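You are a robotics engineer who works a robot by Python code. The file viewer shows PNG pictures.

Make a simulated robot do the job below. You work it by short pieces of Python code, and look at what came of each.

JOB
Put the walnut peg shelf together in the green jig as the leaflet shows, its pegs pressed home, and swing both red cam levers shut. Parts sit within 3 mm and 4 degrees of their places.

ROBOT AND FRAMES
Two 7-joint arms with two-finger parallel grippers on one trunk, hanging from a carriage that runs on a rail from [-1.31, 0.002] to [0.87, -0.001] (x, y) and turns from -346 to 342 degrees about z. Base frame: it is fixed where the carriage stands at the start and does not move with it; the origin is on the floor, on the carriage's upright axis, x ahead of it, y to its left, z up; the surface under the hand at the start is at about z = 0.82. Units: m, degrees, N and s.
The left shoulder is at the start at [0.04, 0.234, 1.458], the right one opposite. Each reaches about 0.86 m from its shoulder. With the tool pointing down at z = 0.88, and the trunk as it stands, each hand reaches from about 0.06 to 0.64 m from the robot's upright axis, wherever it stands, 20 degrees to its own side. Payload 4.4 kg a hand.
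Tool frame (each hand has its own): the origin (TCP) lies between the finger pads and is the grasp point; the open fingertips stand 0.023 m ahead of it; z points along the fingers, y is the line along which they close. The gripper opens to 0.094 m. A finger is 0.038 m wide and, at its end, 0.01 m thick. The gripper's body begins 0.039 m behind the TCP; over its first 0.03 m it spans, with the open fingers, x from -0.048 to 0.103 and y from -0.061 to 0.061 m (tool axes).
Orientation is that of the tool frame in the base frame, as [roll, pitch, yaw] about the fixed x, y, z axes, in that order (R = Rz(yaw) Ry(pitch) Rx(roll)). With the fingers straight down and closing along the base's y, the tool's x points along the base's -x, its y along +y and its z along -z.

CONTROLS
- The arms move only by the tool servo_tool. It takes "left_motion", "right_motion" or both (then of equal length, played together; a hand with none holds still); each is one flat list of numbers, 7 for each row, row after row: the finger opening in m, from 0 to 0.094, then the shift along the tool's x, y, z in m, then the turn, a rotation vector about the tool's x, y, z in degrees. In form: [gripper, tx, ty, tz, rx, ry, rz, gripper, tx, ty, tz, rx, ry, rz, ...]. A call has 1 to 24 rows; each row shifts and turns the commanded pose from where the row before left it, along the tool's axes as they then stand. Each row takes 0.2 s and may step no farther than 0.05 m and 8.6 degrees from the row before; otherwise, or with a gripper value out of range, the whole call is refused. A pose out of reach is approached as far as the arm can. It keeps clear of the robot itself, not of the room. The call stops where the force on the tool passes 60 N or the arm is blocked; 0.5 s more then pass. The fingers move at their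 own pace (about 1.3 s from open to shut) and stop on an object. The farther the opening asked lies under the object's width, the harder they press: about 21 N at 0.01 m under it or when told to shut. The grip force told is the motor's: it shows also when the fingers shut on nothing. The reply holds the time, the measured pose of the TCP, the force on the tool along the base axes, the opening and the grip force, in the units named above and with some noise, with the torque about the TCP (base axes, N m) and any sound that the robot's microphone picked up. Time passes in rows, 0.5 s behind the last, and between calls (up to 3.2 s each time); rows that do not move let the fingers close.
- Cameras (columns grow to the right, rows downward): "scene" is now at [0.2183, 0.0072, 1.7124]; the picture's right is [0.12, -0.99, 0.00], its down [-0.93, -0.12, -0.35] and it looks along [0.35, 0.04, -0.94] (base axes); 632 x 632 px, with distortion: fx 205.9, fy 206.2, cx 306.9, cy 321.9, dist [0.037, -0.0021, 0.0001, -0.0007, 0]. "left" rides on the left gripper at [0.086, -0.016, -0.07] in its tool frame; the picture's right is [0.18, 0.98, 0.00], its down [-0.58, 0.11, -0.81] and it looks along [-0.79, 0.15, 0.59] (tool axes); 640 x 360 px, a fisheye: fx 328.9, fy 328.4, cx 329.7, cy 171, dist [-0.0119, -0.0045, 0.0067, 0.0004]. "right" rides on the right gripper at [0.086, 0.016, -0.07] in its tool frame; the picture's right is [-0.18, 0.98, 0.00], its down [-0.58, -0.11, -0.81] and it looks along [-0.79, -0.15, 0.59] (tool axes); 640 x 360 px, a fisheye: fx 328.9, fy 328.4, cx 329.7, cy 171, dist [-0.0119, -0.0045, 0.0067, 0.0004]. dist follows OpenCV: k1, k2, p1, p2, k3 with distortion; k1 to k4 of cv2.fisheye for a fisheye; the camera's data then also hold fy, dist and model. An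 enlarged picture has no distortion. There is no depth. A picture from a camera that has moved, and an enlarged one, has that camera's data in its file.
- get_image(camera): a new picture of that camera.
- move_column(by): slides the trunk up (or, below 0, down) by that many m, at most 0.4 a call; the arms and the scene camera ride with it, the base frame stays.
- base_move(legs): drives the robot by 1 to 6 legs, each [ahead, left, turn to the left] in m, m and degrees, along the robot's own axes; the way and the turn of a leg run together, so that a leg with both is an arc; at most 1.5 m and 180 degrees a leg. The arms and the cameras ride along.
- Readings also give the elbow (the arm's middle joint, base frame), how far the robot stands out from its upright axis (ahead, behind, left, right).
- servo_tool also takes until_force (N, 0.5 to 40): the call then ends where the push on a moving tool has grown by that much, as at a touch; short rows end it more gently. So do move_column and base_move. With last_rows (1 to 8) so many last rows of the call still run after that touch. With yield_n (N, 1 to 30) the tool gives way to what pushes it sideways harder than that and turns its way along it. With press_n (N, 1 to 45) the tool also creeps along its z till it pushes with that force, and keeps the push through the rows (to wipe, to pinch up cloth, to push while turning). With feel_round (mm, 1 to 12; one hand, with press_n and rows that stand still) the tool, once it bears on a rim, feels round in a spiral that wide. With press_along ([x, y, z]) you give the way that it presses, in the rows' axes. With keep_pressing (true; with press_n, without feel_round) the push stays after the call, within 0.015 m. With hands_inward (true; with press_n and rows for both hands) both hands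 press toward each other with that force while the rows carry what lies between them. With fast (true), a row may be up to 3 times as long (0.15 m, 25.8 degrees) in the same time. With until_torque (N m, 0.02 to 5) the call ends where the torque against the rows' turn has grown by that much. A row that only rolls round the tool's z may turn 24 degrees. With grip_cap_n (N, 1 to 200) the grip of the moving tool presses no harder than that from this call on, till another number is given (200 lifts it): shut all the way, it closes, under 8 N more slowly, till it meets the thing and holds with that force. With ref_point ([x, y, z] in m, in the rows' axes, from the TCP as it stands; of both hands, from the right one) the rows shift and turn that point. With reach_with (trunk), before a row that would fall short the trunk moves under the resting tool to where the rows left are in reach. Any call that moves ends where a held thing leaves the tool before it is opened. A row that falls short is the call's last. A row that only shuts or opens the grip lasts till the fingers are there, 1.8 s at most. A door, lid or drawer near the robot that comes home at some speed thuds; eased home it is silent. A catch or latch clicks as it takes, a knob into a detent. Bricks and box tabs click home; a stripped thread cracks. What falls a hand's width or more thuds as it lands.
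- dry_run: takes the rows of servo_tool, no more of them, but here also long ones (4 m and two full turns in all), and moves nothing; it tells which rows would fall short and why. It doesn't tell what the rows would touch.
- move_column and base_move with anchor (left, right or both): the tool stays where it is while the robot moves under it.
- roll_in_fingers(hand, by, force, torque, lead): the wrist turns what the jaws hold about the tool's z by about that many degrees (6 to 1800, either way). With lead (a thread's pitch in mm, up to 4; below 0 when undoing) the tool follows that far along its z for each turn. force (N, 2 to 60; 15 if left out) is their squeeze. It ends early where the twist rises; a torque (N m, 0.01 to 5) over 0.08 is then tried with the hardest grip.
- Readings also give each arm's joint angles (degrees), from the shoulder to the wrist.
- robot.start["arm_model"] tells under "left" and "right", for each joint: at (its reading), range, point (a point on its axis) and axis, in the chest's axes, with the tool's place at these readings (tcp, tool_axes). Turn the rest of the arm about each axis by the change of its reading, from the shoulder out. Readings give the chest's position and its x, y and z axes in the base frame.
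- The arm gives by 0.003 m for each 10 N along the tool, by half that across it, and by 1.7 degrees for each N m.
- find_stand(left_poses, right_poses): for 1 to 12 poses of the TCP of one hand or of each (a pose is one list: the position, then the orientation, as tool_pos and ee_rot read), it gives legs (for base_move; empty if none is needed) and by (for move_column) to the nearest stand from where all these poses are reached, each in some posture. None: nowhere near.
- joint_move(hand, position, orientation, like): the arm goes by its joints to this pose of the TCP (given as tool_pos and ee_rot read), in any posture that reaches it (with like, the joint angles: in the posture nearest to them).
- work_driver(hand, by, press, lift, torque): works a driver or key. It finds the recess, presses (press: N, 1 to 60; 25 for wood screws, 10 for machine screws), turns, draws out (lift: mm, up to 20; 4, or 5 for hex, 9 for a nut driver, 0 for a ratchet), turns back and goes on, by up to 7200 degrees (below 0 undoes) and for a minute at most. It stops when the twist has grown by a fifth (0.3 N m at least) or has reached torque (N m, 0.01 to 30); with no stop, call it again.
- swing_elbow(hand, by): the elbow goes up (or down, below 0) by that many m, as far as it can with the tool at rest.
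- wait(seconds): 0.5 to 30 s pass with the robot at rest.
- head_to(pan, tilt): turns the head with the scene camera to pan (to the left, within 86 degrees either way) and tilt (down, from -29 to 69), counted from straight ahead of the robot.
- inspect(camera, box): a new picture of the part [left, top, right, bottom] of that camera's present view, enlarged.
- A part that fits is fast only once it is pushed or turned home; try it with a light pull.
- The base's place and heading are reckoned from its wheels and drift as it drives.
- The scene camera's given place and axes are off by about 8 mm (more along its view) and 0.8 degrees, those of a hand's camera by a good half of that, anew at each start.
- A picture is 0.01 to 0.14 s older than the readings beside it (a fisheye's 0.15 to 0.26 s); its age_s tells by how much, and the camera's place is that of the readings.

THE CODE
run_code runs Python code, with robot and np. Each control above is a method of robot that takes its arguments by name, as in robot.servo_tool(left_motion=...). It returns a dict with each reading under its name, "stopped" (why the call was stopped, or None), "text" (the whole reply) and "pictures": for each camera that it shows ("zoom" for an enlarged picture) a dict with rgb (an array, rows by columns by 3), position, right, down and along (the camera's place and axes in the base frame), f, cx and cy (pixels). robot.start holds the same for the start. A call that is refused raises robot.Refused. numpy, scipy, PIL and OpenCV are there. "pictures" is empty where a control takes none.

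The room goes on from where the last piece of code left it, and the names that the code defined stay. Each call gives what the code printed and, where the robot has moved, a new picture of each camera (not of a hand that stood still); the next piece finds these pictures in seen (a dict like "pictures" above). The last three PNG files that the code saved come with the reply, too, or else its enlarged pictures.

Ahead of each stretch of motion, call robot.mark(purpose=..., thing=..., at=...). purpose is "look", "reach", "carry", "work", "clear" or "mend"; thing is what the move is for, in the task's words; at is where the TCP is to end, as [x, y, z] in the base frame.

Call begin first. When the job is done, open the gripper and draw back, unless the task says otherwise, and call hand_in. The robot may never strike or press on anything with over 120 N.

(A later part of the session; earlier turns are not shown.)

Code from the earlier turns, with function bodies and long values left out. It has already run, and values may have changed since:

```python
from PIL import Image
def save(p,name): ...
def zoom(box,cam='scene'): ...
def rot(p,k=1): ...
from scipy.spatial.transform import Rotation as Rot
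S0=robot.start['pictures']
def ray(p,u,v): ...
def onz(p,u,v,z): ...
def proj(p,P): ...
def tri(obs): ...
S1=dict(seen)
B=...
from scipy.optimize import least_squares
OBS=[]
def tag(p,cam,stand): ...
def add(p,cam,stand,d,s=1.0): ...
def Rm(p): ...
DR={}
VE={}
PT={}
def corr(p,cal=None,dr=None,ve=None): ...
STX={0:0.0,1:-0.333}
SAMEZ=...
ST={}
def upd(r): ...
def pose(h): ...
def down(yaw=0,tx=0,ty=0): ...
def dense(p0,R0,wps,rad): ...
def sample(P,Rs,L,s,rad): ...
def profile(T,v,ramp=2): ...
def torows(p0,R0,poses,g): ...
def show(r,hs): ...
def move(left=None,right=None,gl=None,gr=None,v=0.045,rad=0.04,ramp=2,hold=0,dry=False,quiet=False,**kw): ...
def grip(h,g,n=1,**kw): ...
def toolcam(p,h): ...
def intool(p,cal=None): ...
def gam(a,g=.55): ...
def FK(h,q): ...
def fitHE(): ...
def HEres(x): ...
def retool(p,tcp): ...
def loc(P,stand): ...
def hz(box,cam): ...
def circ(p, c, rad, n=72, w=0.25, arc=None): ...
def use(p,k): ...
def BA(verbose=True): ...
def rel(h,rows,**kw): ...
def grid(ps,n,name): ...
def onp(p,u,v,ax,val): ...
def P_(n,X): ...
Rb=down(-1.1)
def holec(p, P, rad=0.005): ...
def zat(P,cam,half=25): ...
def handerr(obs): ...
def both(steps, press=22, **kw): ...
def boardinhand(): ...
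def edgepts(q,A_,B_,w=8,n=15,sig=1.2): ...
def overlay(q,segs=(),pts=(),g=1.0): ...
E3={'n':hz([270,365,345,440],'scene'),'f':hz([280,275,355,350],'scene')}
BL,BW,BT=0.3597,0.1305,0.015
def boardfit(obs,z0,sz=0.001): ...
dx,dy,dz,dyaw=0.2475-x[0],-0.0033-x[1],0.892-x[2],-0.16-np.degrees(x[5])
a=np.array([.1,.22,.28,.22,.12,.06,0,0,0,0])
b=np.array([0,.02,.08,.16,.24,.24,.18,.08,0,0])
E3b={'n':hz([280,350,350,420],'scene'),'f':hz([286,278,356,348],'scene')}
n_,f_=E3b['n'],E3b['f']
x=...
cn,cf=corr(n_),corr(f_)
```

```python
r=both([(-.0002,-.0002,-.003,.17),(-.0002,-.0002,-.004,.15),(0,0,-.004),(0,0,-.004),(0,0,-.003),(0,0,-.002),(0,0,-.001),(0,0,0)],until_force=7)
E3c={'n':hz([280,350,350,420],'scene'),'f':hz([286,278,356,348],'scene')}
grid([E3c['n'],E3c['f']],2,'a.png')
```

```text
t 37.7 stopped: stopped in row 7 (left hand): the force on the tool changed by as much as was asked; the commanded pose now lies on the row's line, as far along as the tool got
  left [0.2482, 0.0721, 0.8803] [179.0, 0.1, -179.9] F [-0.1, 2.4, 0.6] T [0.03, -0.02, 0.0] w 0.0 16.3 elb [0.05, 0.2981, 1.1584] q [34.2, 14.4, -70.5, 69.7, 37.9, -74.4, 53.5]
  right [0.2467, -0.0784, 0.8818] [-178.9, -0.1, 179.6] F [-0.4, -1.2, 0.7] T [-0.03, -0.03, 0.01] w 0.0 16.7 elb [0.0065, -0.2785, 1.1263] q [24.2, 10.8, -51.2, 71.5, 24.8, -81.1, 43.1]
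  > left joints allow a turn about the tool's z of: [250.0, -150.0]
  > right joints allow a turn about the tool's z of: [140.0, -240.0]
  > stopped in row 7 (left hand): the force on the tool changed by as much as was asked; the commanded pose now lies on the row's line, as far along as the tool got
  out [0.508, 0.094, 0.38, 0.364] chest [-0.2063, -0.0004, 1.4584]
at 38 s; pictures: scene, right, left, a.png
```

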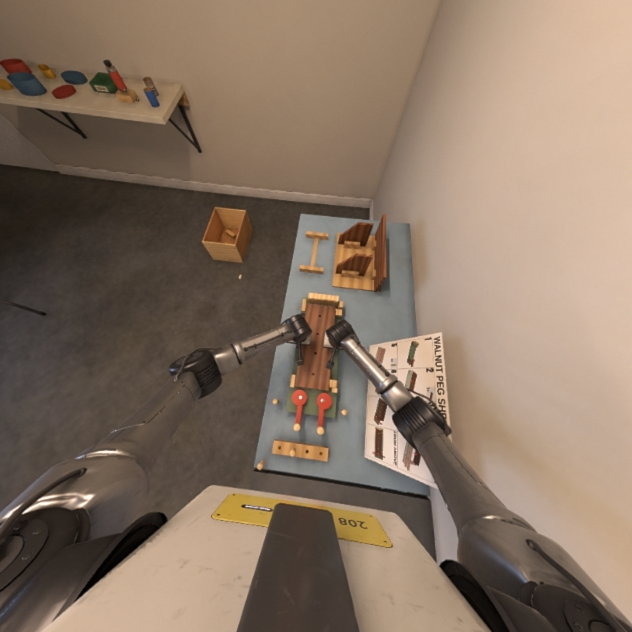

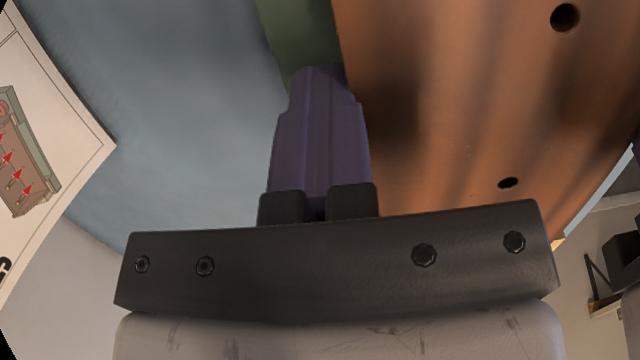

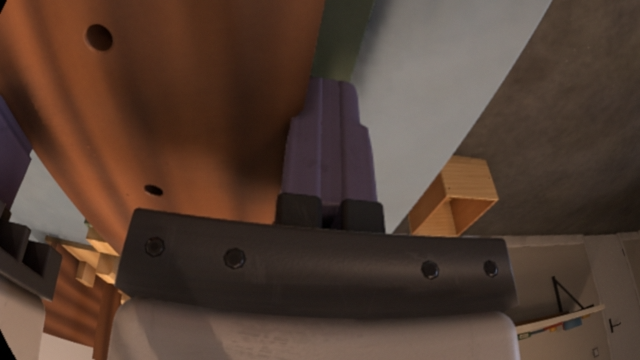

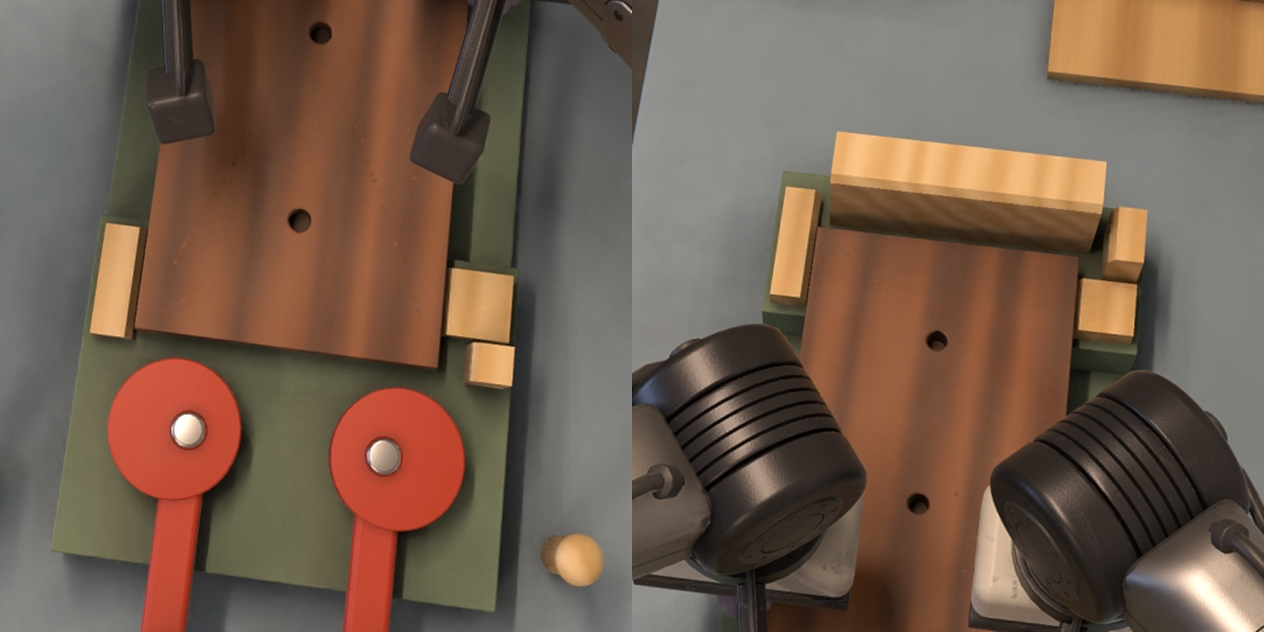

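```python
n_,f_=E3c['n'],E3c['f']
xb=boardfit([(n_,'nl',(135,327)),(n_,'nr',(438,366)),(n_,1,(300,220.5)),(n_,2,(320.5,33)),(f_,'fl',(186,227)),(f_,'fr',(446,257)),(f_,4,(304.5,340.5)),(f_,3,(285.5,503.5))],0.8735)
sc=corr(tag(dict(seen['scene']),'scene',3)); s0=corr(tag(dict(S0['scene']),'scene',0)); r1=corr(tag(dict(S1['right']),'right',1))
print('leaflet top',tri([(s0,451,401),(sc,442.5,332),(r1,145,107)]))
def swivel(h,q):
    P=FK(h,q)[2]; S,E,W=P[1],P[3],P[5]; a=(W-S)/np.linalg.norm(W-S); d=np.array([0,0,-1.]); d-=a*(a@d); d/=np.linalg.norm(d); e=E-S-a*(a@(E-S)); return round(float(np.degrees(np.arctan2(np.cross(d,e)@a,d@e))),1),round(float(np.linalg.norm(W-S)),3)
for q in([42.2,23.0,-27.3,86.7,38.7,-115.1,26.2],[31.1,8.2,-52.1,83.7,29.1,-97.4,51.0],[27.6,2.6,-54.5,60.7,24.4,-76.5,45.7],[28.5,4.9,-52.6,76.9,24.7,-92.0,49.9],[24.2,10.8,-51.2,71.5,24.8,-81.1,43.1]): print(swivel('right',q))
for q in([43.4,32.2,-48.7,113.7,57.2,-113.4,60.2],[43.3,5.8,-73.0,71.2,42.9,-83.9,60.8],[18.4,23.2,-87.8,106.1,19.4,-84.1,85.6],[40.9,31.0,-68.5,92.8,48.9,-84.9,54.5]): print(swivel('left',q))
def simik(h,q,p0,R0,wps,chest):
    q=np.array(q,float); P,Rs,L=dense(p0,R0,wps,.04); rng=np.array(robot.start['arm_model'][h]['range']); el=[]
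    for p,R in sample(P,Rs,L,np.linspace(0,L.sum(),30),.04):
        for it in range(4):
            t,M,_=FK(h,q); e=np.r_[p-chest-t,Rot.from_matrix(R.as_matrix()@M.T).as_rotvec()]; J=np.zeros((6,7))
            for i in range(7):
                t2,M2,_=FK(h,q+np.eye(7)[i]*.01); J[:,i]=np.r_[t2-t,Rot.from_matrix(M2@M.T).as_rotvec()]/.01
            dq=np.linalg.pinv(J)@e; bad=(q+dq<rng[:,0])|(q+dq>rng[:,1])
            if bad.any(): J[:,bad]=0; dq=np.linalg.pinv(J)@e
            q=np.clip(q+dq,rng[:,0],rng[:,1])
        el.append(FK(h,q)[2][3]+chest)
    el=np.array(el); print(h,'q',q.round(0),'elbow end',el[-1],'y range',el[:,1].min().round(3),el[:,1].max().round(3),'zmin',el[:,2].min().round(3),swivel(h,q)); return q
ch=np.array([-0.3338,0.0006,1.4586])
simik('right',[42.2,23.0,-27.3,86.7,38.7,-115,26.2],[0.245,-0.249,1.1712],down(),[([0.24,-0.19,1.12],down()),([0.21,-0.10,1.05],Rb),([0.136,-0.0215,1.0],Rb)],ch)
simik('left',[43.4,32.2,-48.7,113.7,57.2,-113.4,60.2],[0.122,.163,1.184],down(),[([0.1463,-0.026,1.03],down()),([0.1463,-0.026,0.97],down())],ch)
ch=np.array(ST['chest position'])
wr=[([0.2467,-0.085,0.89],down()),([0.255,-0.09,0.95],down()),([0.344,-0.15,1.04],down(-90))]
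wl=[([0.2482,0.079,0.89],down()),([0.255,0.09,0.95],down()),([0.30,0.15,1.12],down(-90))]
q=simik('right',ST['right_joint angles'],*pose('right'),wr,ch); simik('left',ST['left_joint angles'],*pose('left'),wl,ch)
simik('right',q,*wr[-1],[([0.344,-0.258,1.02],down()),([0.344,-0.258,0.948],down())],ch)
move(left=wl,right=wr,dry=True)
```

```text
[ 0.2477 -0.0035  0.8739] [ 0.0446 -0.2018 -0.0195] [ 0.5  0.1 -0.8  0.6 -0.  -1.   0.3 -0.6 -0.5  0.4 -0.  -0.1 -0.2  0.4
  0.7  0.3  0.4  0.1 -0.5]
leaflet top (array([ 0.2774, -0.3923,  1.0823]), [0.3, 0.4, 0.7])
(-35.5, 0.553)
(-34.6, 0.564)
(-32.6, 0.636)
(-31.4, 0.588)
(-35.8, 0.605)
(53.0, 0.437)
(53.4, 0.606)
(38.8, 0.472)
(65.2, 0.529)
right q [  26.    4.  -44.   84.   21. -100.   45.] elbow end [-0.1073 -0.2379  1.1324] y range -0.366 -0.238 zmin 1.132 (-24.4, 0.564)
left q [ 39.   4. -66.  71.  37. -87.  57.] elbow end [-0.0468  0.2343  1.1755] y range 0.234 0.415 zmin 1.176 (45.3, 0.607)
right q [  29.    5.  -21.   80.   14. -105.  110.] elbow end [ 0.0396 -0.2547  1.1446] y range -0.305 -0.255 zmin 1.127 (-15.5, 0.577)
left q [ 59.  34. -76.  99.  65. -89. -29.] elbow end [0.1177 0.421  1.2986] y range 0.302 0.421 zmin 1.158 (74.8, 0.506)
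right q [ 32.  23. -39.  67.  36. -83.  22.] elbow end [ 0.0407 -0.3632  1.1723] y range -0.381 -0.255 zmin 1.145 (-45.6, 0.618)
16 rows; every row is in reach
at 38 s; pictures: scene
```

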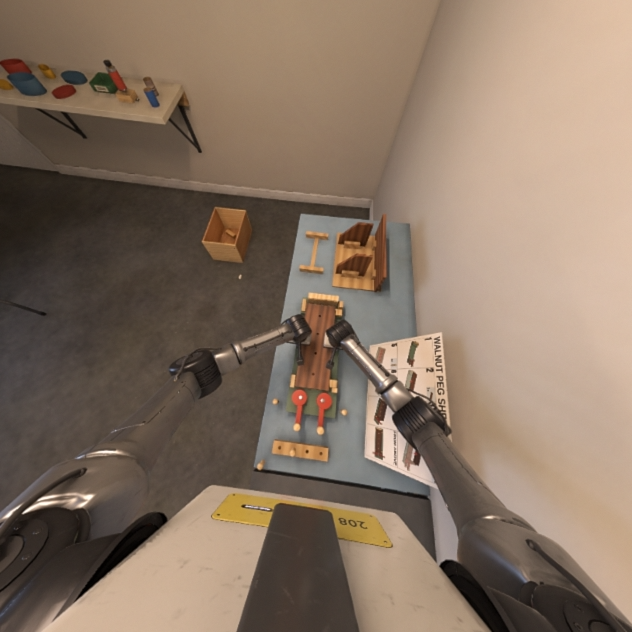

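```python
wr=[([0.2467,-0.086,0.887],down()),([0.262,-0.088,0.93],down(-10)),([0.3237,-0.10,0.96],down(-90))]
wl=[([0.2482,0.080,0.887],down()),([0.262,0.10,0.94],down(-10)),([0.338,0.17,1.04],down(-90))]
simik('right',ST['right_joint angles'],*pose('right'),wr,ch)
if 'every row' in move(left=wl,right=wr,dry=True):
    robot.mark(purpose='clear',thing='walnut back board',at=[0.324,-0.10,1.04])
    r=move(left=wl,right=wr,gr=(0.0,0.04,0.07))
    if not r['stopped'] and r['stands out'][3]<0.40:
        r=upd(robot.move_column(by=0.08)); show(r,['right'])
        robot.mark(purpose='reach',thing='far walnut side',at=[0.8205,-0.15,0.962])
        r=upd(robot.base_move(legs=[[0.495,0,0]])); show(r,['right'])
        STAND=4; STX[4]=r['chest position'][0]; DR[4]=DR[3].copy()
        if not r['stopped']:
            r=move(right=[([0.8205,-0.150,1.012],down(-90))],hold=2)
            F4={'h':hz([150,0,520,200],'right'),'s':hz([310,285,420,405],'scene')}; grid([F4['h'],F4['s']],2,'a.png')
```

```text
right q [ 26.   0. -25.  70.  10. -94. 113.] elbow end [ 0.0207 -0.2225  1.1326] y range -0.29 -0.222 zmin 1.127 (-12.5, 0.609)
14 rows; every row is in reach
t 41.0 stopped: None
  left [0.3375, 0.1669, 1.04] [-179.9, 0.1, 90.1] F [-0.6, 0.5, 0.1] T [-0.04, 0.01, -0.01] w 0.0 16.7 elb [0.115, 0.3986, 1.2787] q [56.0, 30.3, -78.5, 81.9, 62.0, -79.8, -38.8]
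  right [0.3246, -0.0996, 0.9613] [179.8, -0.5, 90.1] F [-0.4, -0.3, 0.1] T [-0.02, -0.04, 0.02] w 0.0401 0.0 elb [0.0209, -0.226, 1.132] q [25.1, 0.2, -23.7, 70.8, 10.3, -93.7, 112.4]
  > left joints allow a turn about the tool's z of: [140.0, -260.0]
  > right joints allow a turn about the tool's z of: [70.0, -320.0]
  out [0.599, 0.094, 0.474, 0.298] chest [-0.2064, -0.0003, 1.459]
t 42.5 stopped: None
  right [0.3236, -0.1008, 1.0401] [180.0, -0.3, 90.2] F [-0.3, -0.2, 0.7] T [-0.03, -0.01, 0.0] w 0.0401 0.1 elb [0.0203, -0.2254, 1.2143] q [25.3, 0.4, -24.3, 70.7, 10.8, -93.5, 112.7]
  out [0.599, 0.094, 0.474, 0.299] chest [-0.2057, 0.0019, 1.5393]
t 45.6 stopped: None
  right [0.821, -0.1012, 1.0405] [180.0, -0.3, 90.3] F [1.0, 0.4, 0.0] T [-0.02, -0.04, -0.02] w 0.0401 0.1 elb [0.5181, -0.227, 1.213] q [25.2, 0.4, -24.3, 70.7, 10.8, -93.5, 112.7]
  out [0.599, 0.094, 0.474, 0.299] chest [0.2921, -0.001, 1.5391]
t 46.7 stopped: None
  right [0.8217, -0.1492, 1.0139] [180.0, -0.3, 90.3] F [-0.4, 0.1, -0.3] T [0.01, 0.01, 0.0] w 0.0401 0.0 elb [0.5101, -0.2501, 1.2095] q [24.0, 4.1, -21.9, 68.3, 12.6, -89.2, 108.6]
  > left_mean force: [-0.34, -0.02, -0.12]
  > right_mean force: [-0.31, 0.22, 0.18]
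  > right joints allow a turn about the tool's z of: [80.0, -310.0]
  out [0.599, 0.094, 0.474, 0.319] chest [0.2925, -0.001, 1.5391]
at 47 s; pictures: scene, right, left, a.png
```

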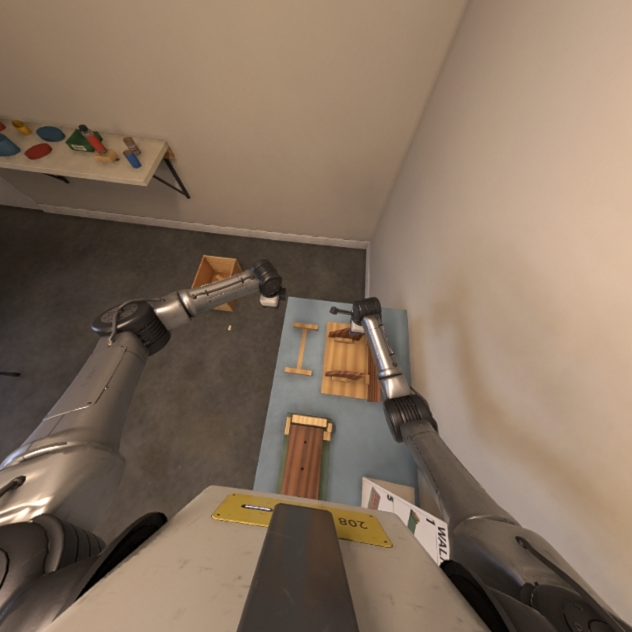

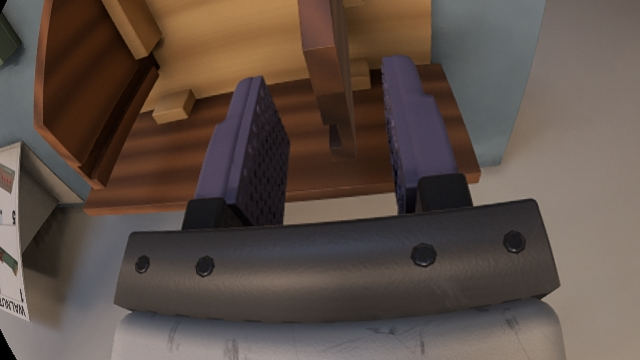

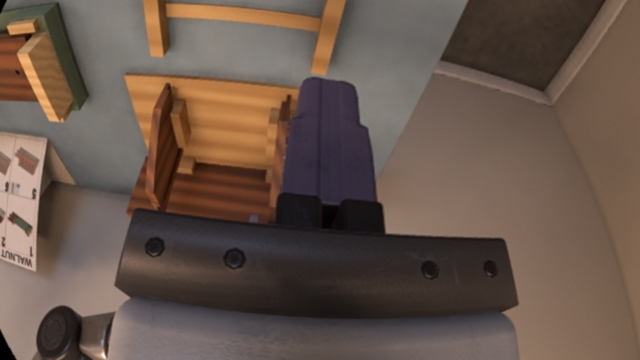

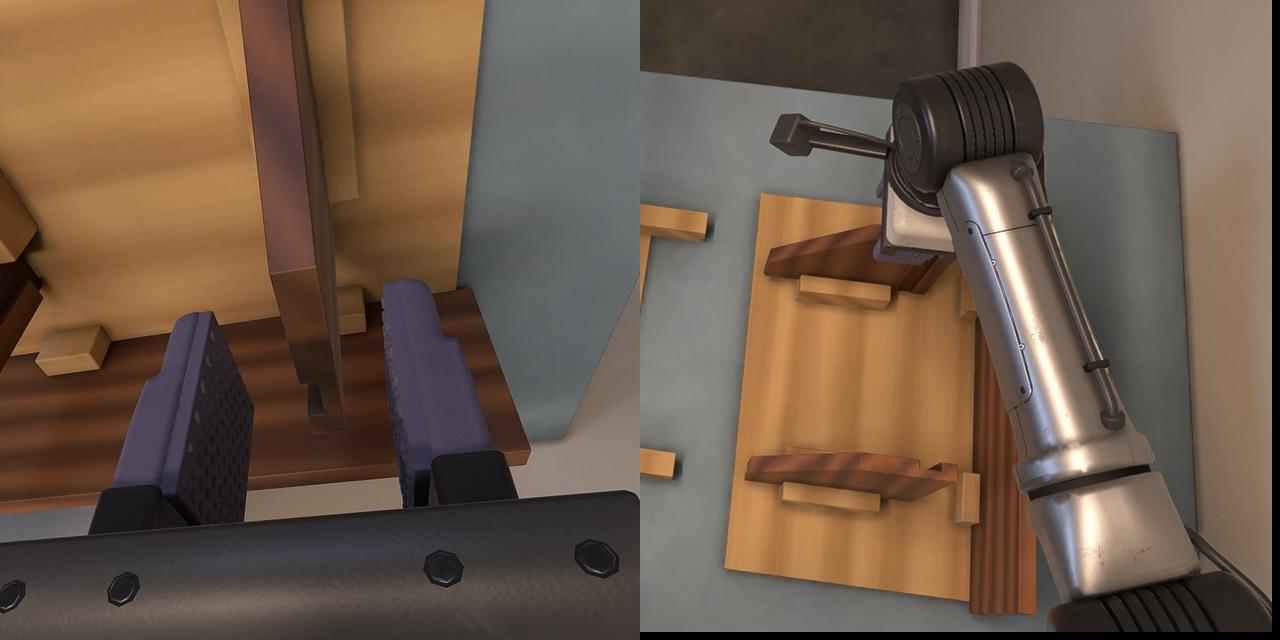

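```python
it=intool(F4['h'])
for zt in(0.038,0.040):
    print([onz(it,u,v,zt) for u,v in((271,276),(317,268),(311,434),(344,430))])
F4['l']=hz([60,40,300,220],'left'); F4['n']=hz([20,0,200,220],'right')
for k,ns in(('l',['rnl','stl','jfl','tnl','nk','nki','ntr']),('n',['nk','nki','ntr','tnl','tnr']),('h',['tfl','tfr','fko','ftro']),('s',['rnl','rfl','nk','nki','ntr','nfl'])): print(k,{n:proj(corr(F4[k]),PT[n])[0].round(0).tolist() for n in ns})
grid([gam(F4['l']['rgb'],.8),gam(F4['n']['rgb'],.7)],2,'a.png')
```

```text
[array([ 0.0157, -0.0075,  0.038 ]), array([0.0158, 0.0049, 0.038 ]), array([-0.054 , -0.0091,  0.038 ]), array([-0.0538,  0.0038,  0.038 ])]
[array([ 0.0144, -0.008 ,  0.04  ]), array([0.0145, 0.0047, 0.04  ]), array([-0.0566, -0.0096,  0.04  ]), array([-0.0564,  0.0036,  0.04  ])]
l {'rnl': [249.0, 225.0], 'stl': [-154.0, 103.0], 'jfl': [-114.0, -8.0], 'tnl': [266.0, 520.0], 'nk': [323.0, 471.0], 'nki': [343.0, 473.0], 'ntr': [352.0, 517.0]}
n {'nk': [190.0, 395.0], 'nki': [228.0, 390.0], 'ntr': [407.0, 530.0], 'tnl': [361.0, 576.0], 'tnr': [383.0, 587.0]}
h {'tfl': [527.0, 450.0], 'tfr': [521.0, 465.0], 'fko': [317.0, 255.0], 'ftro': [347.0, 426.0]}
s {'rnl': [85.0, 568.0], 'rfl': [121.0, 193.0], 'nk': [221.0, 469.0], 'nki': [222.0, 451.0], 'ntr': [317.0, 481.0], 'nfl': [105.0, 479.0]}
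at 47 s; pictures: a.png
```

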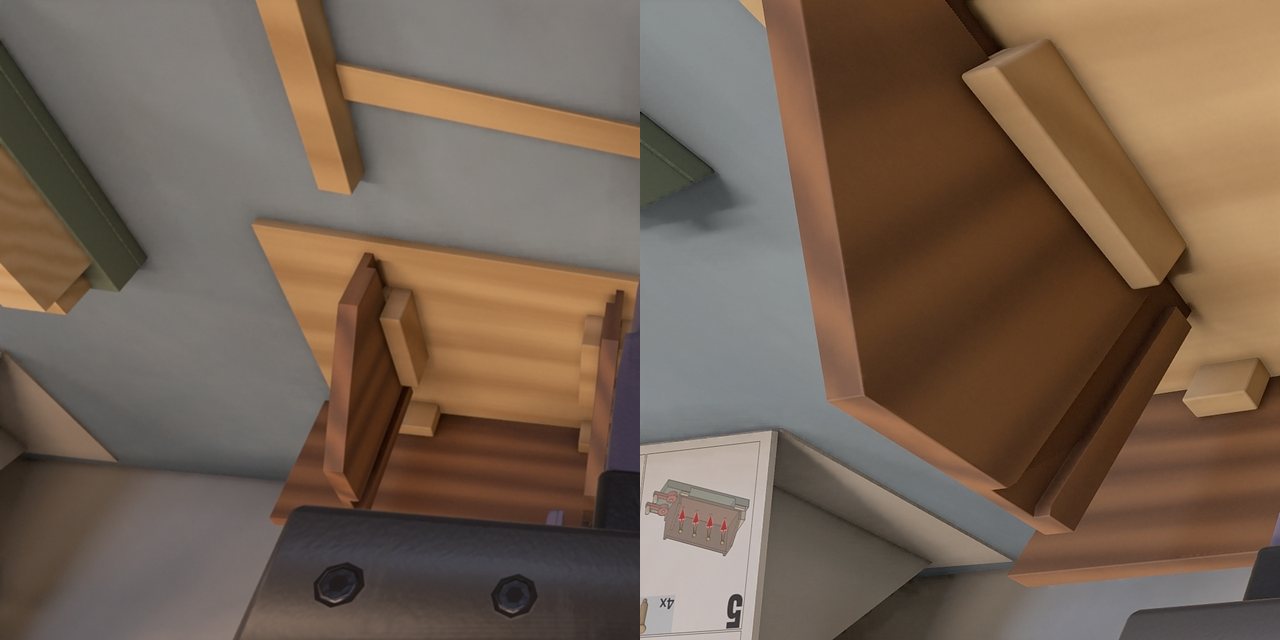

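```python
add(F4['s'],'scene',4,dict(rnl=(85,568),rfl=(121.5,193.5),nk=(220,469),nki=(221,452)))
add(F4['h'],'right',4,dict(fko=(317,268),ftro=(344,430),tfl=(531,449),tfr=(526,465)),1.5)
add(F4['n'],'right',4,dict(nk=(186,401),nki=(223,396),ntr=(398,533)),2)
add(F4['l'],'left',4,dict(rnl=(252,223),nk=(324,471),nki=(344,473),tnl=(270,518),jfr=(120,292)),1.2)
BA(['fko','ftro','nk','nki','ntr','tnl','tnr','tfl','tfr','jfl'])
print(VE[F4['h']['key']]*1000,VE[F4['l']['key']]*1000)
it=intool(F4['h'])
for zt in(0.038,): print([onz(it,u,v,zt) for u,v in((271,276),(317,268),(311,434),(344,430))])
def truetool(p):
    q=corr(p); it=intool(p); R=Rm(q)@Rm(it).T; return q['position']-R@it['position'],Rot.from_matrix(R).as_euler('xyz',degrees=True)
print(truetool(F4['h']),truetool(F4['l']),ST['left_tool_pos'])
p=hz([290,30,370,170],'right'); F4['z']=p; Image.fromarray(gam(p['rgb'],.7)).save('a.png')
```

```text
cost 105.1 rms 0.7 worst [('right', 2, 'fko', 2.1), ('scene', 1, 'snl', 2.1), ('left', 1, 'bnr', 1.6), ('scene', 1, 'tnl', 1.6), ('left', 1, 'sfl', 1.6)]
scene [-1.  -2.2  1.8] [0.67 0.11 0.07]
left [ 3.  -1.6 -4. ] [-0.42  0.02  0.06]
right [-0.6  1.7  4.1] [-0.26  0.14 -0.14]
{0: [0.0, 0.0, 0.0], 1: [-0.3, 0.2, -0.2], 2: [0.2, 0.1, 0.3], 3: [-0.3, -0.0, -0.2], 4: [-0.3, -0.3, 1.0]}
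fko [ 0.8268 -0.1319  0.9746] [1.3 1.  1. ]
ftro [ 0.8262 -0.202   0.9747] [1.4 1.1 0.9]
jfl [0.4651 0.0845 0.8583] [0.9 0.8 1.1]
nk [ 0.634  -0.1317  0.9746] [1.1 0.8 0.9]
nki [ 0.6467 -0.1319  0.9747] [1.1 0.9 0.9]
ntr [ 0.6332 -0.2014  0.9747] [1.2 1.  1. ]
tfl [ 0.9097 -0.2531  0.9579] [1.6 1.1 1.1]
tfr [ 0.9097 -0.2655  0.9579] [1.6 1.1 1.1]
tnl [ 0.5504 -0.2526  0.958 ] [1.1 1.  1.1]
tnr [ 0.5506 -0.2649  0.958 ] [1.1 1.  1.1]
[ 0.1745 -1.159   0.1216  0.2891  0.4102 -0.096 ] [-0.5131  0.2307  0.0961 -0.3946 -0.1824 -0.1357]
[array([ 0.0157, -0.0075,  0.038 ]), array([0.0158, 0.0049, 0.038 ]), array([-0.054 , -0.0091,  0.038 ]), array([-0.0538,  0.0038,  0.038 ])]
(array([ 0.8219, -0.1484,  1.0129]), array([179.8706,  -0.4478,  90.3352])) (array([0.8352, 0.1672, 1.1188]), array([-179.9442,    0.1687,   90.2368])) [0.8361, 0.1673, 1.1186]
at 47 s; pictures: a.png
```

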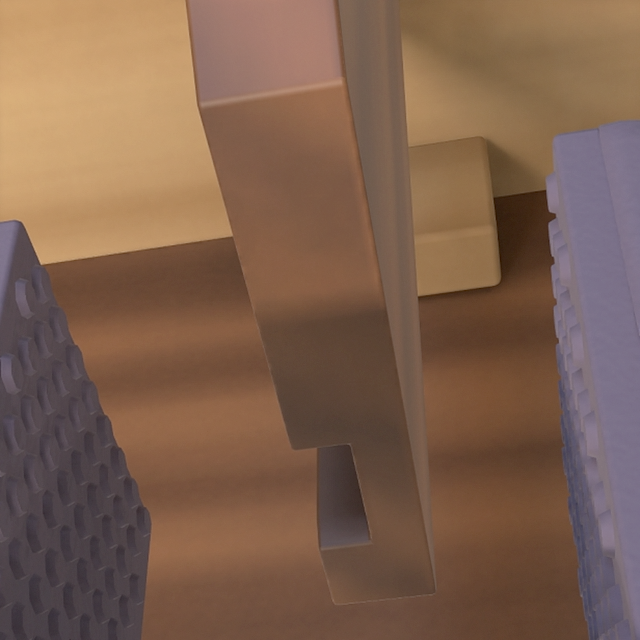

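```python
it=intool(F4['z'])
for n,uv in dict(ki=(200,105),ko=(344,80),g1=(292,449),g1b=(353,445),g2b=(371,542),g2=(319,548),ei=(332,605),eo=(435,594)).items(): print(n,onz(it,*uv,0.0383))
r=move(right=[([0.8201,-0.1495,0.9635],down(-90.4))],v=0.03)
r=grip('right',0.0)
F4['g']=hz([270,0,400,230],'right'); F4['gl']=hz([230,70,310,225],'left'); grid([gam(F4['g']['rgb'],.7),gam(F4['gl']['rgb'],.7)],2,'a.png')
```

```text
ki [ 0.0162 -0.0077  0.0383]
ko [0.0163 0.0047 0.0383]
g1 [-0.0262 -0.0082  0.0383]
g1b [-0.0268 -0.0015  0.0383]
g2b [-0.0433 -0.0021  0.0383]
g2 [-0.0433 -0.0084  0.0383]
ei [-0.0545 -0.0088  0.0383]
eo [-0.0546  0.0042  0.0383]
t 47.9 stopped: None
  right [0.8187, -0.1497, 0.9622] [179.9, 0.1, 89.2] F [-0.5, 0.1, 0.5] T [0.01, 0.0, 0.0] w 0.0401 0.1 elb [0.5157, -0.2405, 1.2126] q [24.8, 2.4, -21.9, 57.3, 11.1, -79.9, 108.2]
  > right joints allow a turn about the tool's z of: [80.0, -310.0]
  out [0.599, 0.094, 0.474, 0.308] chest [0.2925, -0.001, 1.5391]
t 48.9 stopped: None
  right [0.819, -0.1497, 0.9622] [179.8, 0.1, 89.2] F [-0.9, -0.2, 0.2] T [-0.05, -0.03, 0.03] w 0.0128 21.0 elb [0.5157, -0.2405, 1.2126] q [24.8, 2.4, -21.9, 57.3, 11.1, -79.9, 108.2]
  > left_mean force: [0.04, -0.04, 0.09]
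  > right_mean force: [0.29, -0.21, 0.1]
  > right joints allow a turn about the tool's z of: [80.0, -310.0]
  out [0.599, 0.094, 0.474, 0.308] chest [0.2925, -0.001, 1.5391]
at 49 s; pictures: scene, right, a.png
```

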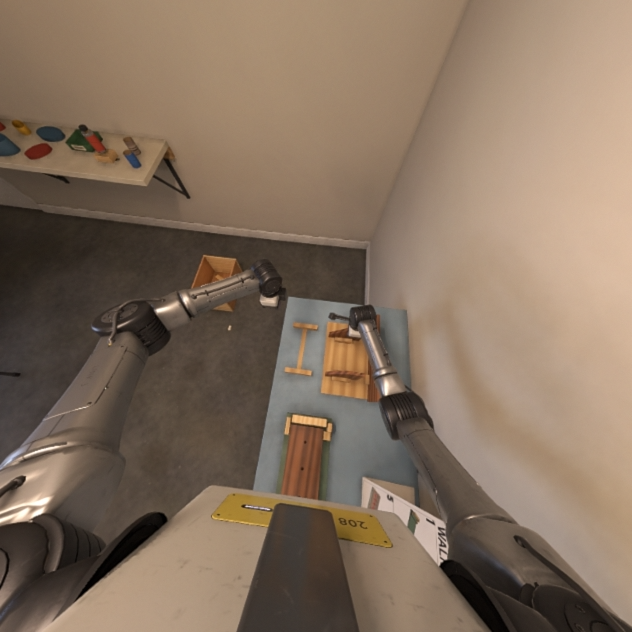

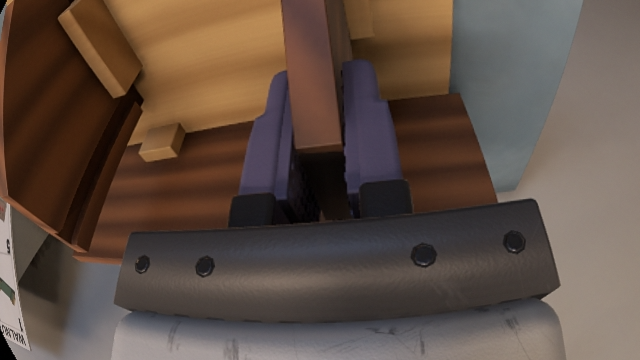

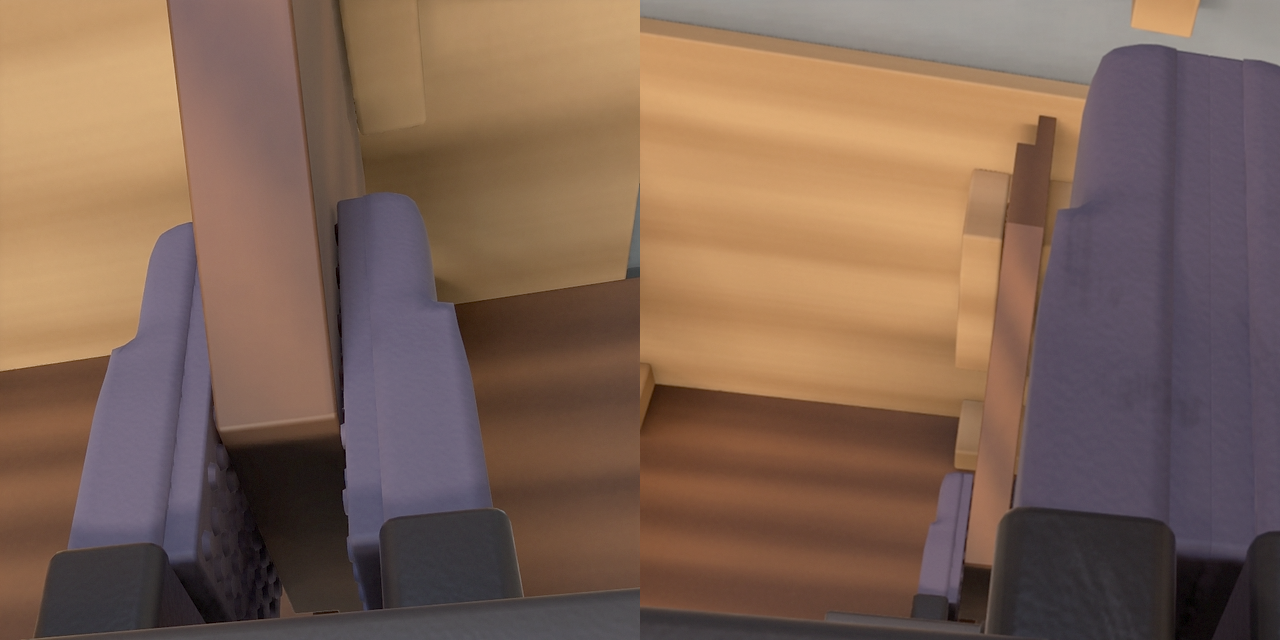

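```python
def drive(d):
    global STAND
    r=upd(robot.base_move(legs=[[d,0,0]])); show(r,['right'])
    STAND+=1; STX[STAND]=r['chest position'][0]; DR[STAND]=DR[STAND-1]*[1,1,0]; return r
robot.mark(purpose='carry',thing='far walnut side',at=[0.429,-0.030,0.991])
r=move(right=[([0.819,-0.1497,1.04],down(-90.6)),([0.819,-0.0302,1.073],down(-90.3))],v=0.035,rad=0.03)
if not r['stopped'] and r['right_width']>0.011:
    r=drive(-0.39)
    r=upd(robot.wait(seconds=0.5)); show(r,['right'])
    G5={'s':hz([285,290,355,360],'scene'),'n':hz([275,380,350,455],'scene'),'l':hz([220,10,340,200],'left')}; grid([G5['s'],G5['n'],G5['l']],3,'a.png')
    for k,ns in(('s',['stl','str_','jfl','sfl','sfr']),('n',['cl','cr','snl','snr']),('l',['stl','jfl','sfl'])): print(k,{n:proj(corr(G5[k]),PT[n])[0].round(0).tolist() for n in ns})
```

```text
t 51.0 stopped: None
  right [0.8197, -0.029, 1.0727] [-179.7, 0.3, 89.8] F [-0.4, -0.9, -0.6] T [0.02, 0.04, 0.01] w 0.0128 21.0 elb [0.5269, -0.1762, 1.2225] q [27.5, -6.7, -26.4, 70.0, 6.4, -97.8, 117.7]
  > right joints allow a turn about the tool's z of: [40.0, -320.0]
  out [0.599, 0.094, 0.474, 0.298] chest [0.2924, -0.001, 1.5394]
t 53.6 stopped: None
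  right [0.4308, -0.0315, 1.0721] [-179.6, 0.3, 89.8] F [-0.3, -0.3, -0.7] T [-0.07, -0.01, 0.02] w 0.0128 21.1 elb [0.1424, -0.1754, 1.2212] q [27.6, -6.6, -26.3, 69.8, 6.4, -97.7, 117.7]
  out [0.599, 0.094, 0.474, 0.298] chest [-0.0976, -0.0002, 1.5398]
t 54.2 stopped: None
  right [0.4304, -0.0314, 1.0721] [-179.7, 0.3, 89.8] F [0.0, -0.6, -0.9] T [-0.02, -0.04, 0.01] w 0.0128 21.3 elb [0.1399, -0.1767, 1.2224] q [27.5, -6.7, -26.3, 69.9, 6.4, -97.7, 117.7]
  > left_mean force: [-0.12, 0.24, 0.09]
  > right_mean force: [0.05, 0.28, -1.31]
  out [0.599, 0.094, 0.474, 0.298] chest [-0.098, -0.0002, 1.5398]
s {'stl': [185.0, 289.0], 'str_': [445.0, 319.0], 'jfl': [135.0, 314.0], 'sfl': [114.0, 456.0], 'sfr': [475.0, 499.0]}
n {'cl': [189.0, 403.0], 'cr': [364.0, 427.0], 'snl': [114.0, 193.0], 'snr': [487.0, 244.0]}
l {'stl': [470.0, 227.0], 'jfl': [491.0, 69.0], 'sfl': [258.0, 25.0]}
at 54 s; pictures: scene, right, left, a.png
```

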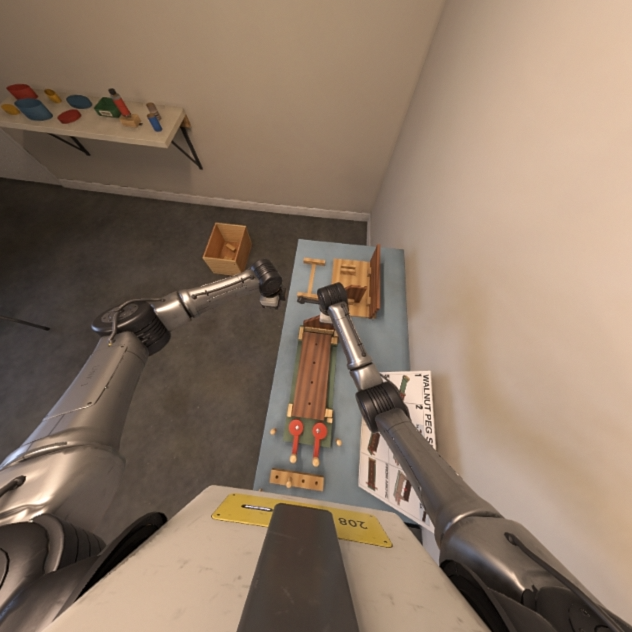

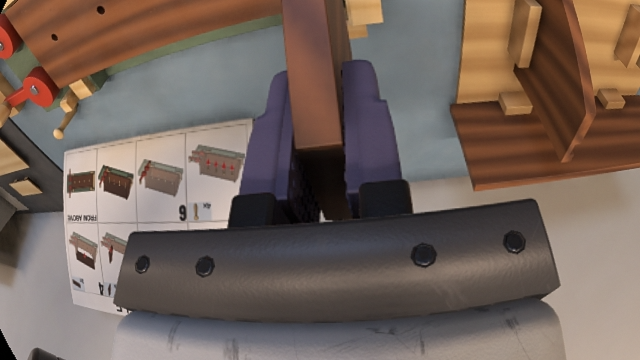

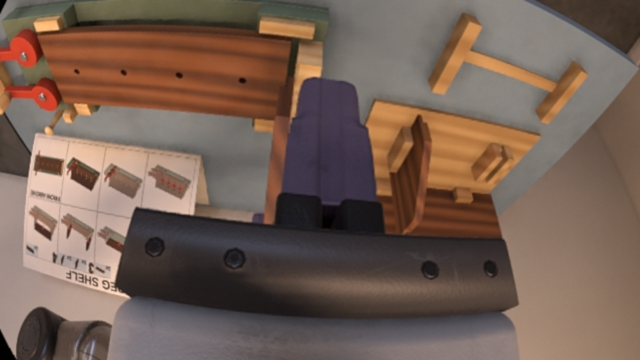

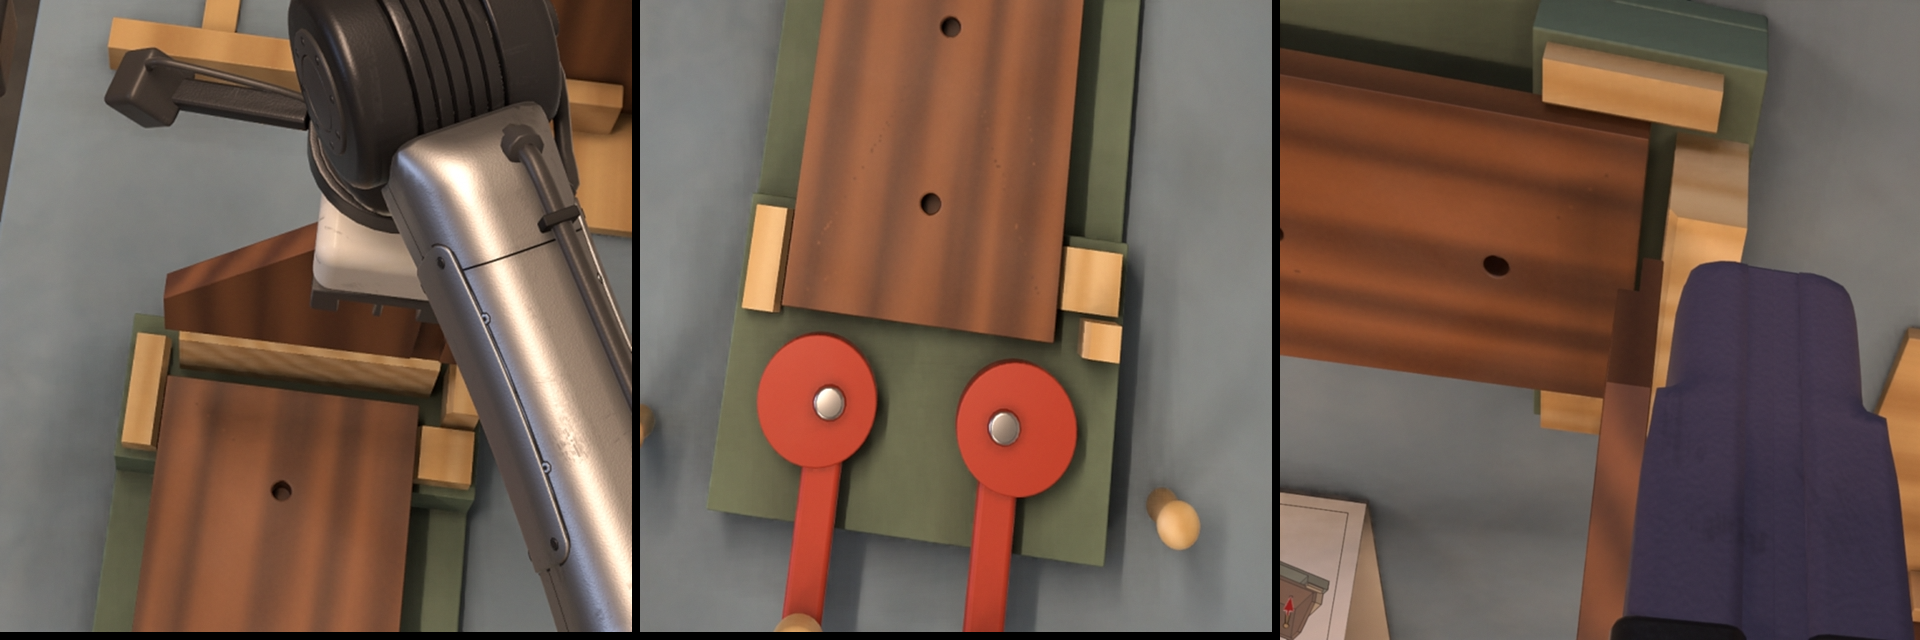

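```python
add(G5['s'],'scene',5,dict(jfl=(135,314),sfl=(115,457),mfl=(168,376),mfr=(419,406),m4=(281.5,490.5),ral=(121,441),stfl=(180,364)))
add(G5['n'],'scene',5,dict(cl=(189,403),cr=(364.5,427),snl=(113,195),snr=(487,244),mnl=(142,304),mnr=(413,341),m1=(290.5,203.5),m2=(310.5,27),jnl=(68,508),jnr=(464,565),pr=(538,525.5)))
add(G5['l'],'left',5,dict(stl=(467,228),jfl=(487,69),sfl=(255,26),mfl=(368,140),m4=(216,265.5),ral=(265,57),stfl=(394,136)))
SAMEZ.append(['m1','m2','m3','m4','mfl','mfr','mnl','mnr']); SAMEZ[1].append('stfl')
BA(['mfl','mfr','mnl','mnr','m1','m4','stfl','stl','jfl','ral'])
cs,cl_=corr(G5['s']),corr(G5['l'])
a,e=tri([(cs,165,328),(cl_,337,290)]); print('rabbet inner corner',a,e)
print('low top inner',tri([(cs,164,295),(cl_,325,382)]),'outer',tri([(cs,167,273),(cl_,368,388)]))
print('tongue',onp(cl_,363,259,1,a[1]),onp(cl_,383,261,1,a[1]))
print('rabbet edge far',onz(cs,410,357,a[2]))
```

```text
cost 134.1 rms 0.76 worst [('scene', 5, 'stfl', 4.5), ('right', 2, 'fko', 2.1), ('scene', 1, 'snl', 1.7), ('left', 1, 'sfl', 1.7), ('left', 1, 'bnr', 1.6)]
scene [-0.9 -2.1  1.9] [0.66 0.1  0.07]
left [ 3.  -1.6 -4.2] [-0.41  0.03  0.06]
right [-0.6  1.7  3.9] [-0.25  0.14 -0.15]
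{0: [0.0, 0.0, 0.0], 1: [-0.2, 0.2, -0.2], 2: [0.1, 0.1, 0.3], 3: [-0.2, 0.0, -0.2], 4: [-0.4, -0.1, 0.5], 5: [0.1, 0.0, -0.2]}
jfl [0.4649 0.0846 0.8584] [0.8 0.7 1. ]
m1 [ 0.121  -0.0033  0.8757] [1.1 1.  1.3]
m4 [ 0.3732 -0.0036  0.8757] [0.9 0.9 1.2]
mfl [0.427  0.0613 0.8757] [0.9 0.8 1.2]
mfr [ 0.4269 -0.0692  0.8757] [1.  0.9 1.3]
mnl [0.0676 0.062  0.8757] [1.2 1.  1.3]
mnr [ 0.0677 -0.0686  0.8757] [1.2 1.  1.3]
ral [0.3908 0.0811 0.8702] [0.9 0.9 1.4]
stfl [0.4362 0.0541 0.8585] [0.9 0.9 1. ]
stl [0.4632 0.0568 0.9097] [0.8 0.7 1. ]
rabbet inner corner [0.4238 0.0614 0.9565] [0.2, 0.2]
low top inner (array([0.4247, 0.0617, 0.996 ]), [0.9, 0.9]) outer (array([0.4362, 0.0616, 0.9957]), [0.5, 0.5])
tongue [0.4302 0.0614 0.9401] [0.4363 0.0614 0.9396]
rabbet edge far [ 0.424  -0.0561  0.9565]
at 54 s; pictures: none, as the robot has not moved
```

```python
OBS[:]=[o for o in OBS if not(o[1]=='stfl' and o[0]['cam']=='scene')]
def relb(h,steps,R=None,**kw):
    R=pose(h)[1] if R is None else R; rows=[]
    for s in steps:
        rows.append(list(map(float,R.inv().apply(s[:3])))+(list(map(float,R.inv().apply(s[3:]))) if len(s)>3 else [0,0,0]))
    return rel(h,rows,**kw)
r=relb('right',[(-.001,0,-.008),(-.0006,0,-.014),(0,0,-.012),(0,0,-.011),(0,0,-.008),(0,0,-.005),(0,0,0),(0,0,0)])
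G5b={'s':hz([290,305,345,360],'scene'),'l':hz([255,10,335,110],'left')}; grid([G5b['s'],gam(G5b['l']['rgb'],.8)],2,'a.png')
```

```text
t 55.8 stopped: None
  right [0.4281, -0.0296, 1.0148] [-179.7, 0.2, 89.8] F [0.4, 0.4, -1.7] T [-0.02, 0.01, -0.02] w 0.0128 21.5 elb [0.1377, -0.1704, 1.2226] q [27.6, -7.6, -26.1, 59.0, 5.5, -87.3, 116.8]
  > left_mean force: [0.33, -0.14, -0.23]
  > right_mean force: [-0.13, -0.04, -1.61]
  > right joints allow a turn about the tool's z of: [40.0, -320.0]
  out [0.599, 0.094, 0.474, 0.299] chest [-0.098, -0.0002, 1.5398]
at 56 s; pictures: scene, right, a.png
```

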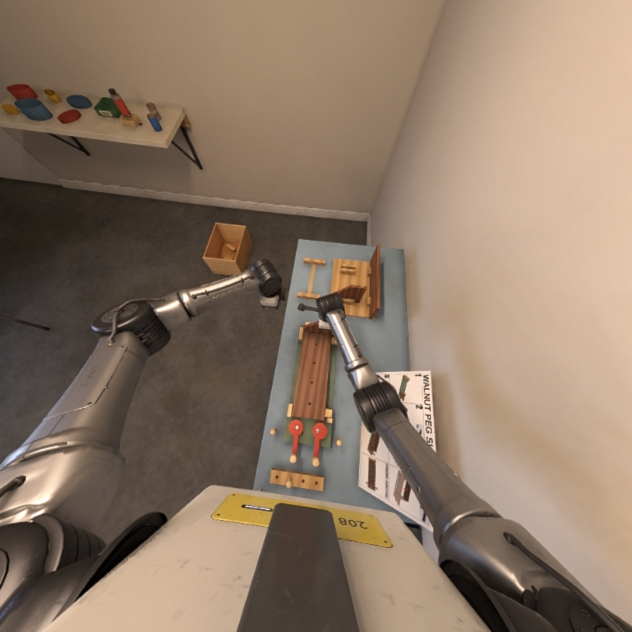

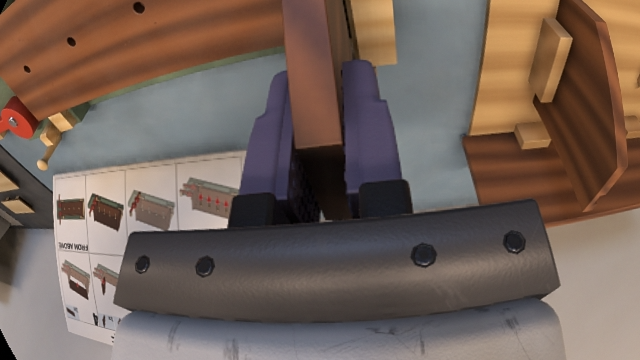

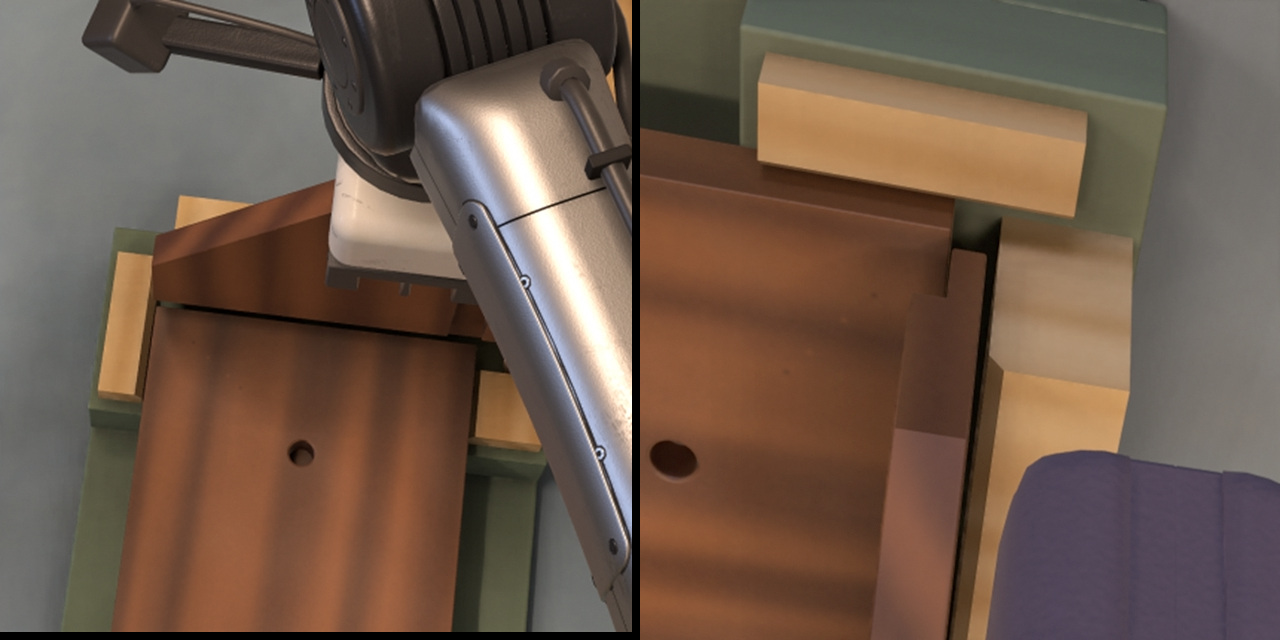

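```python
cs,cl_=corr(G5b['s']),corr(G5b['l'])
a,e=tri([(cs,155,301),(cl_,275,295)]); print(a,e,'tongue',onp(cl_,313,249,1,a[1]),onp(cl_,347,253,1,a[1]),'board',onp(cl_,311,228,1,.0613),'stop',onz(cl_,361,216,.8584),onp(cl_,346,358,1,.0565),'far',onz(cs,446,334,a[2]))
dy=float(np.clip(0.0616-a[1],-.002,.002))
r=relb('right',[(.0004,dy,-.004)]+[(0,0,-.004)]*4+[(0,0,-.003)]*3,until_force=5)
G5c={'s':hz([290,305,345,360],'scene'),'l':hz([255,10,335,110],'left')}; grid([G5c['s'],gam(G5c['l']['rgb'],.8)],2,'a.png')
```

```text
[0.422  0.0612 0.8979] [0.0, 0.0] tongue [0.4278 0.0612 0.8814] [0.4343 0.0612 0.8808] board [0.427  0.0613 0.8749] stop [0.4363 0.0555 0.8584] [0.4362 0.0565 0.9067] far [ 0.4228 -0.0552  0.8979]
t 57.9 stopped: stopped in row 8 (right hand): the force on the tool changed by as much as was asked; the commanded pose now lies on the row's line, as far along as the tool got
  right [0.4297, -0.0294, 0.9928] [-179.8, 0.1, 89.8] F [-0.8, 0.5, 0.0] T [0.1, 0.0, -0.03] w 0.0128 21.0 elb [0.1403, -0.1675, 1.2296] q [28.2, -8.2, -25.8, 53.8, 5.4, -82.9, 116.3]
  > right joints allow a turn about the tool's z of: [50.0, -320.0]
  > stopped in row 8 (right hand): the force on the tool changed by as much as was asked; the commanded pose now lies on the row's line, as far along as the tool got
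  out [0.599, 0.094, 0.474, 0.299] chest [-0.098, -0.0002, 1.5397]
at 58 s; pictures: scene, right, a.png
```

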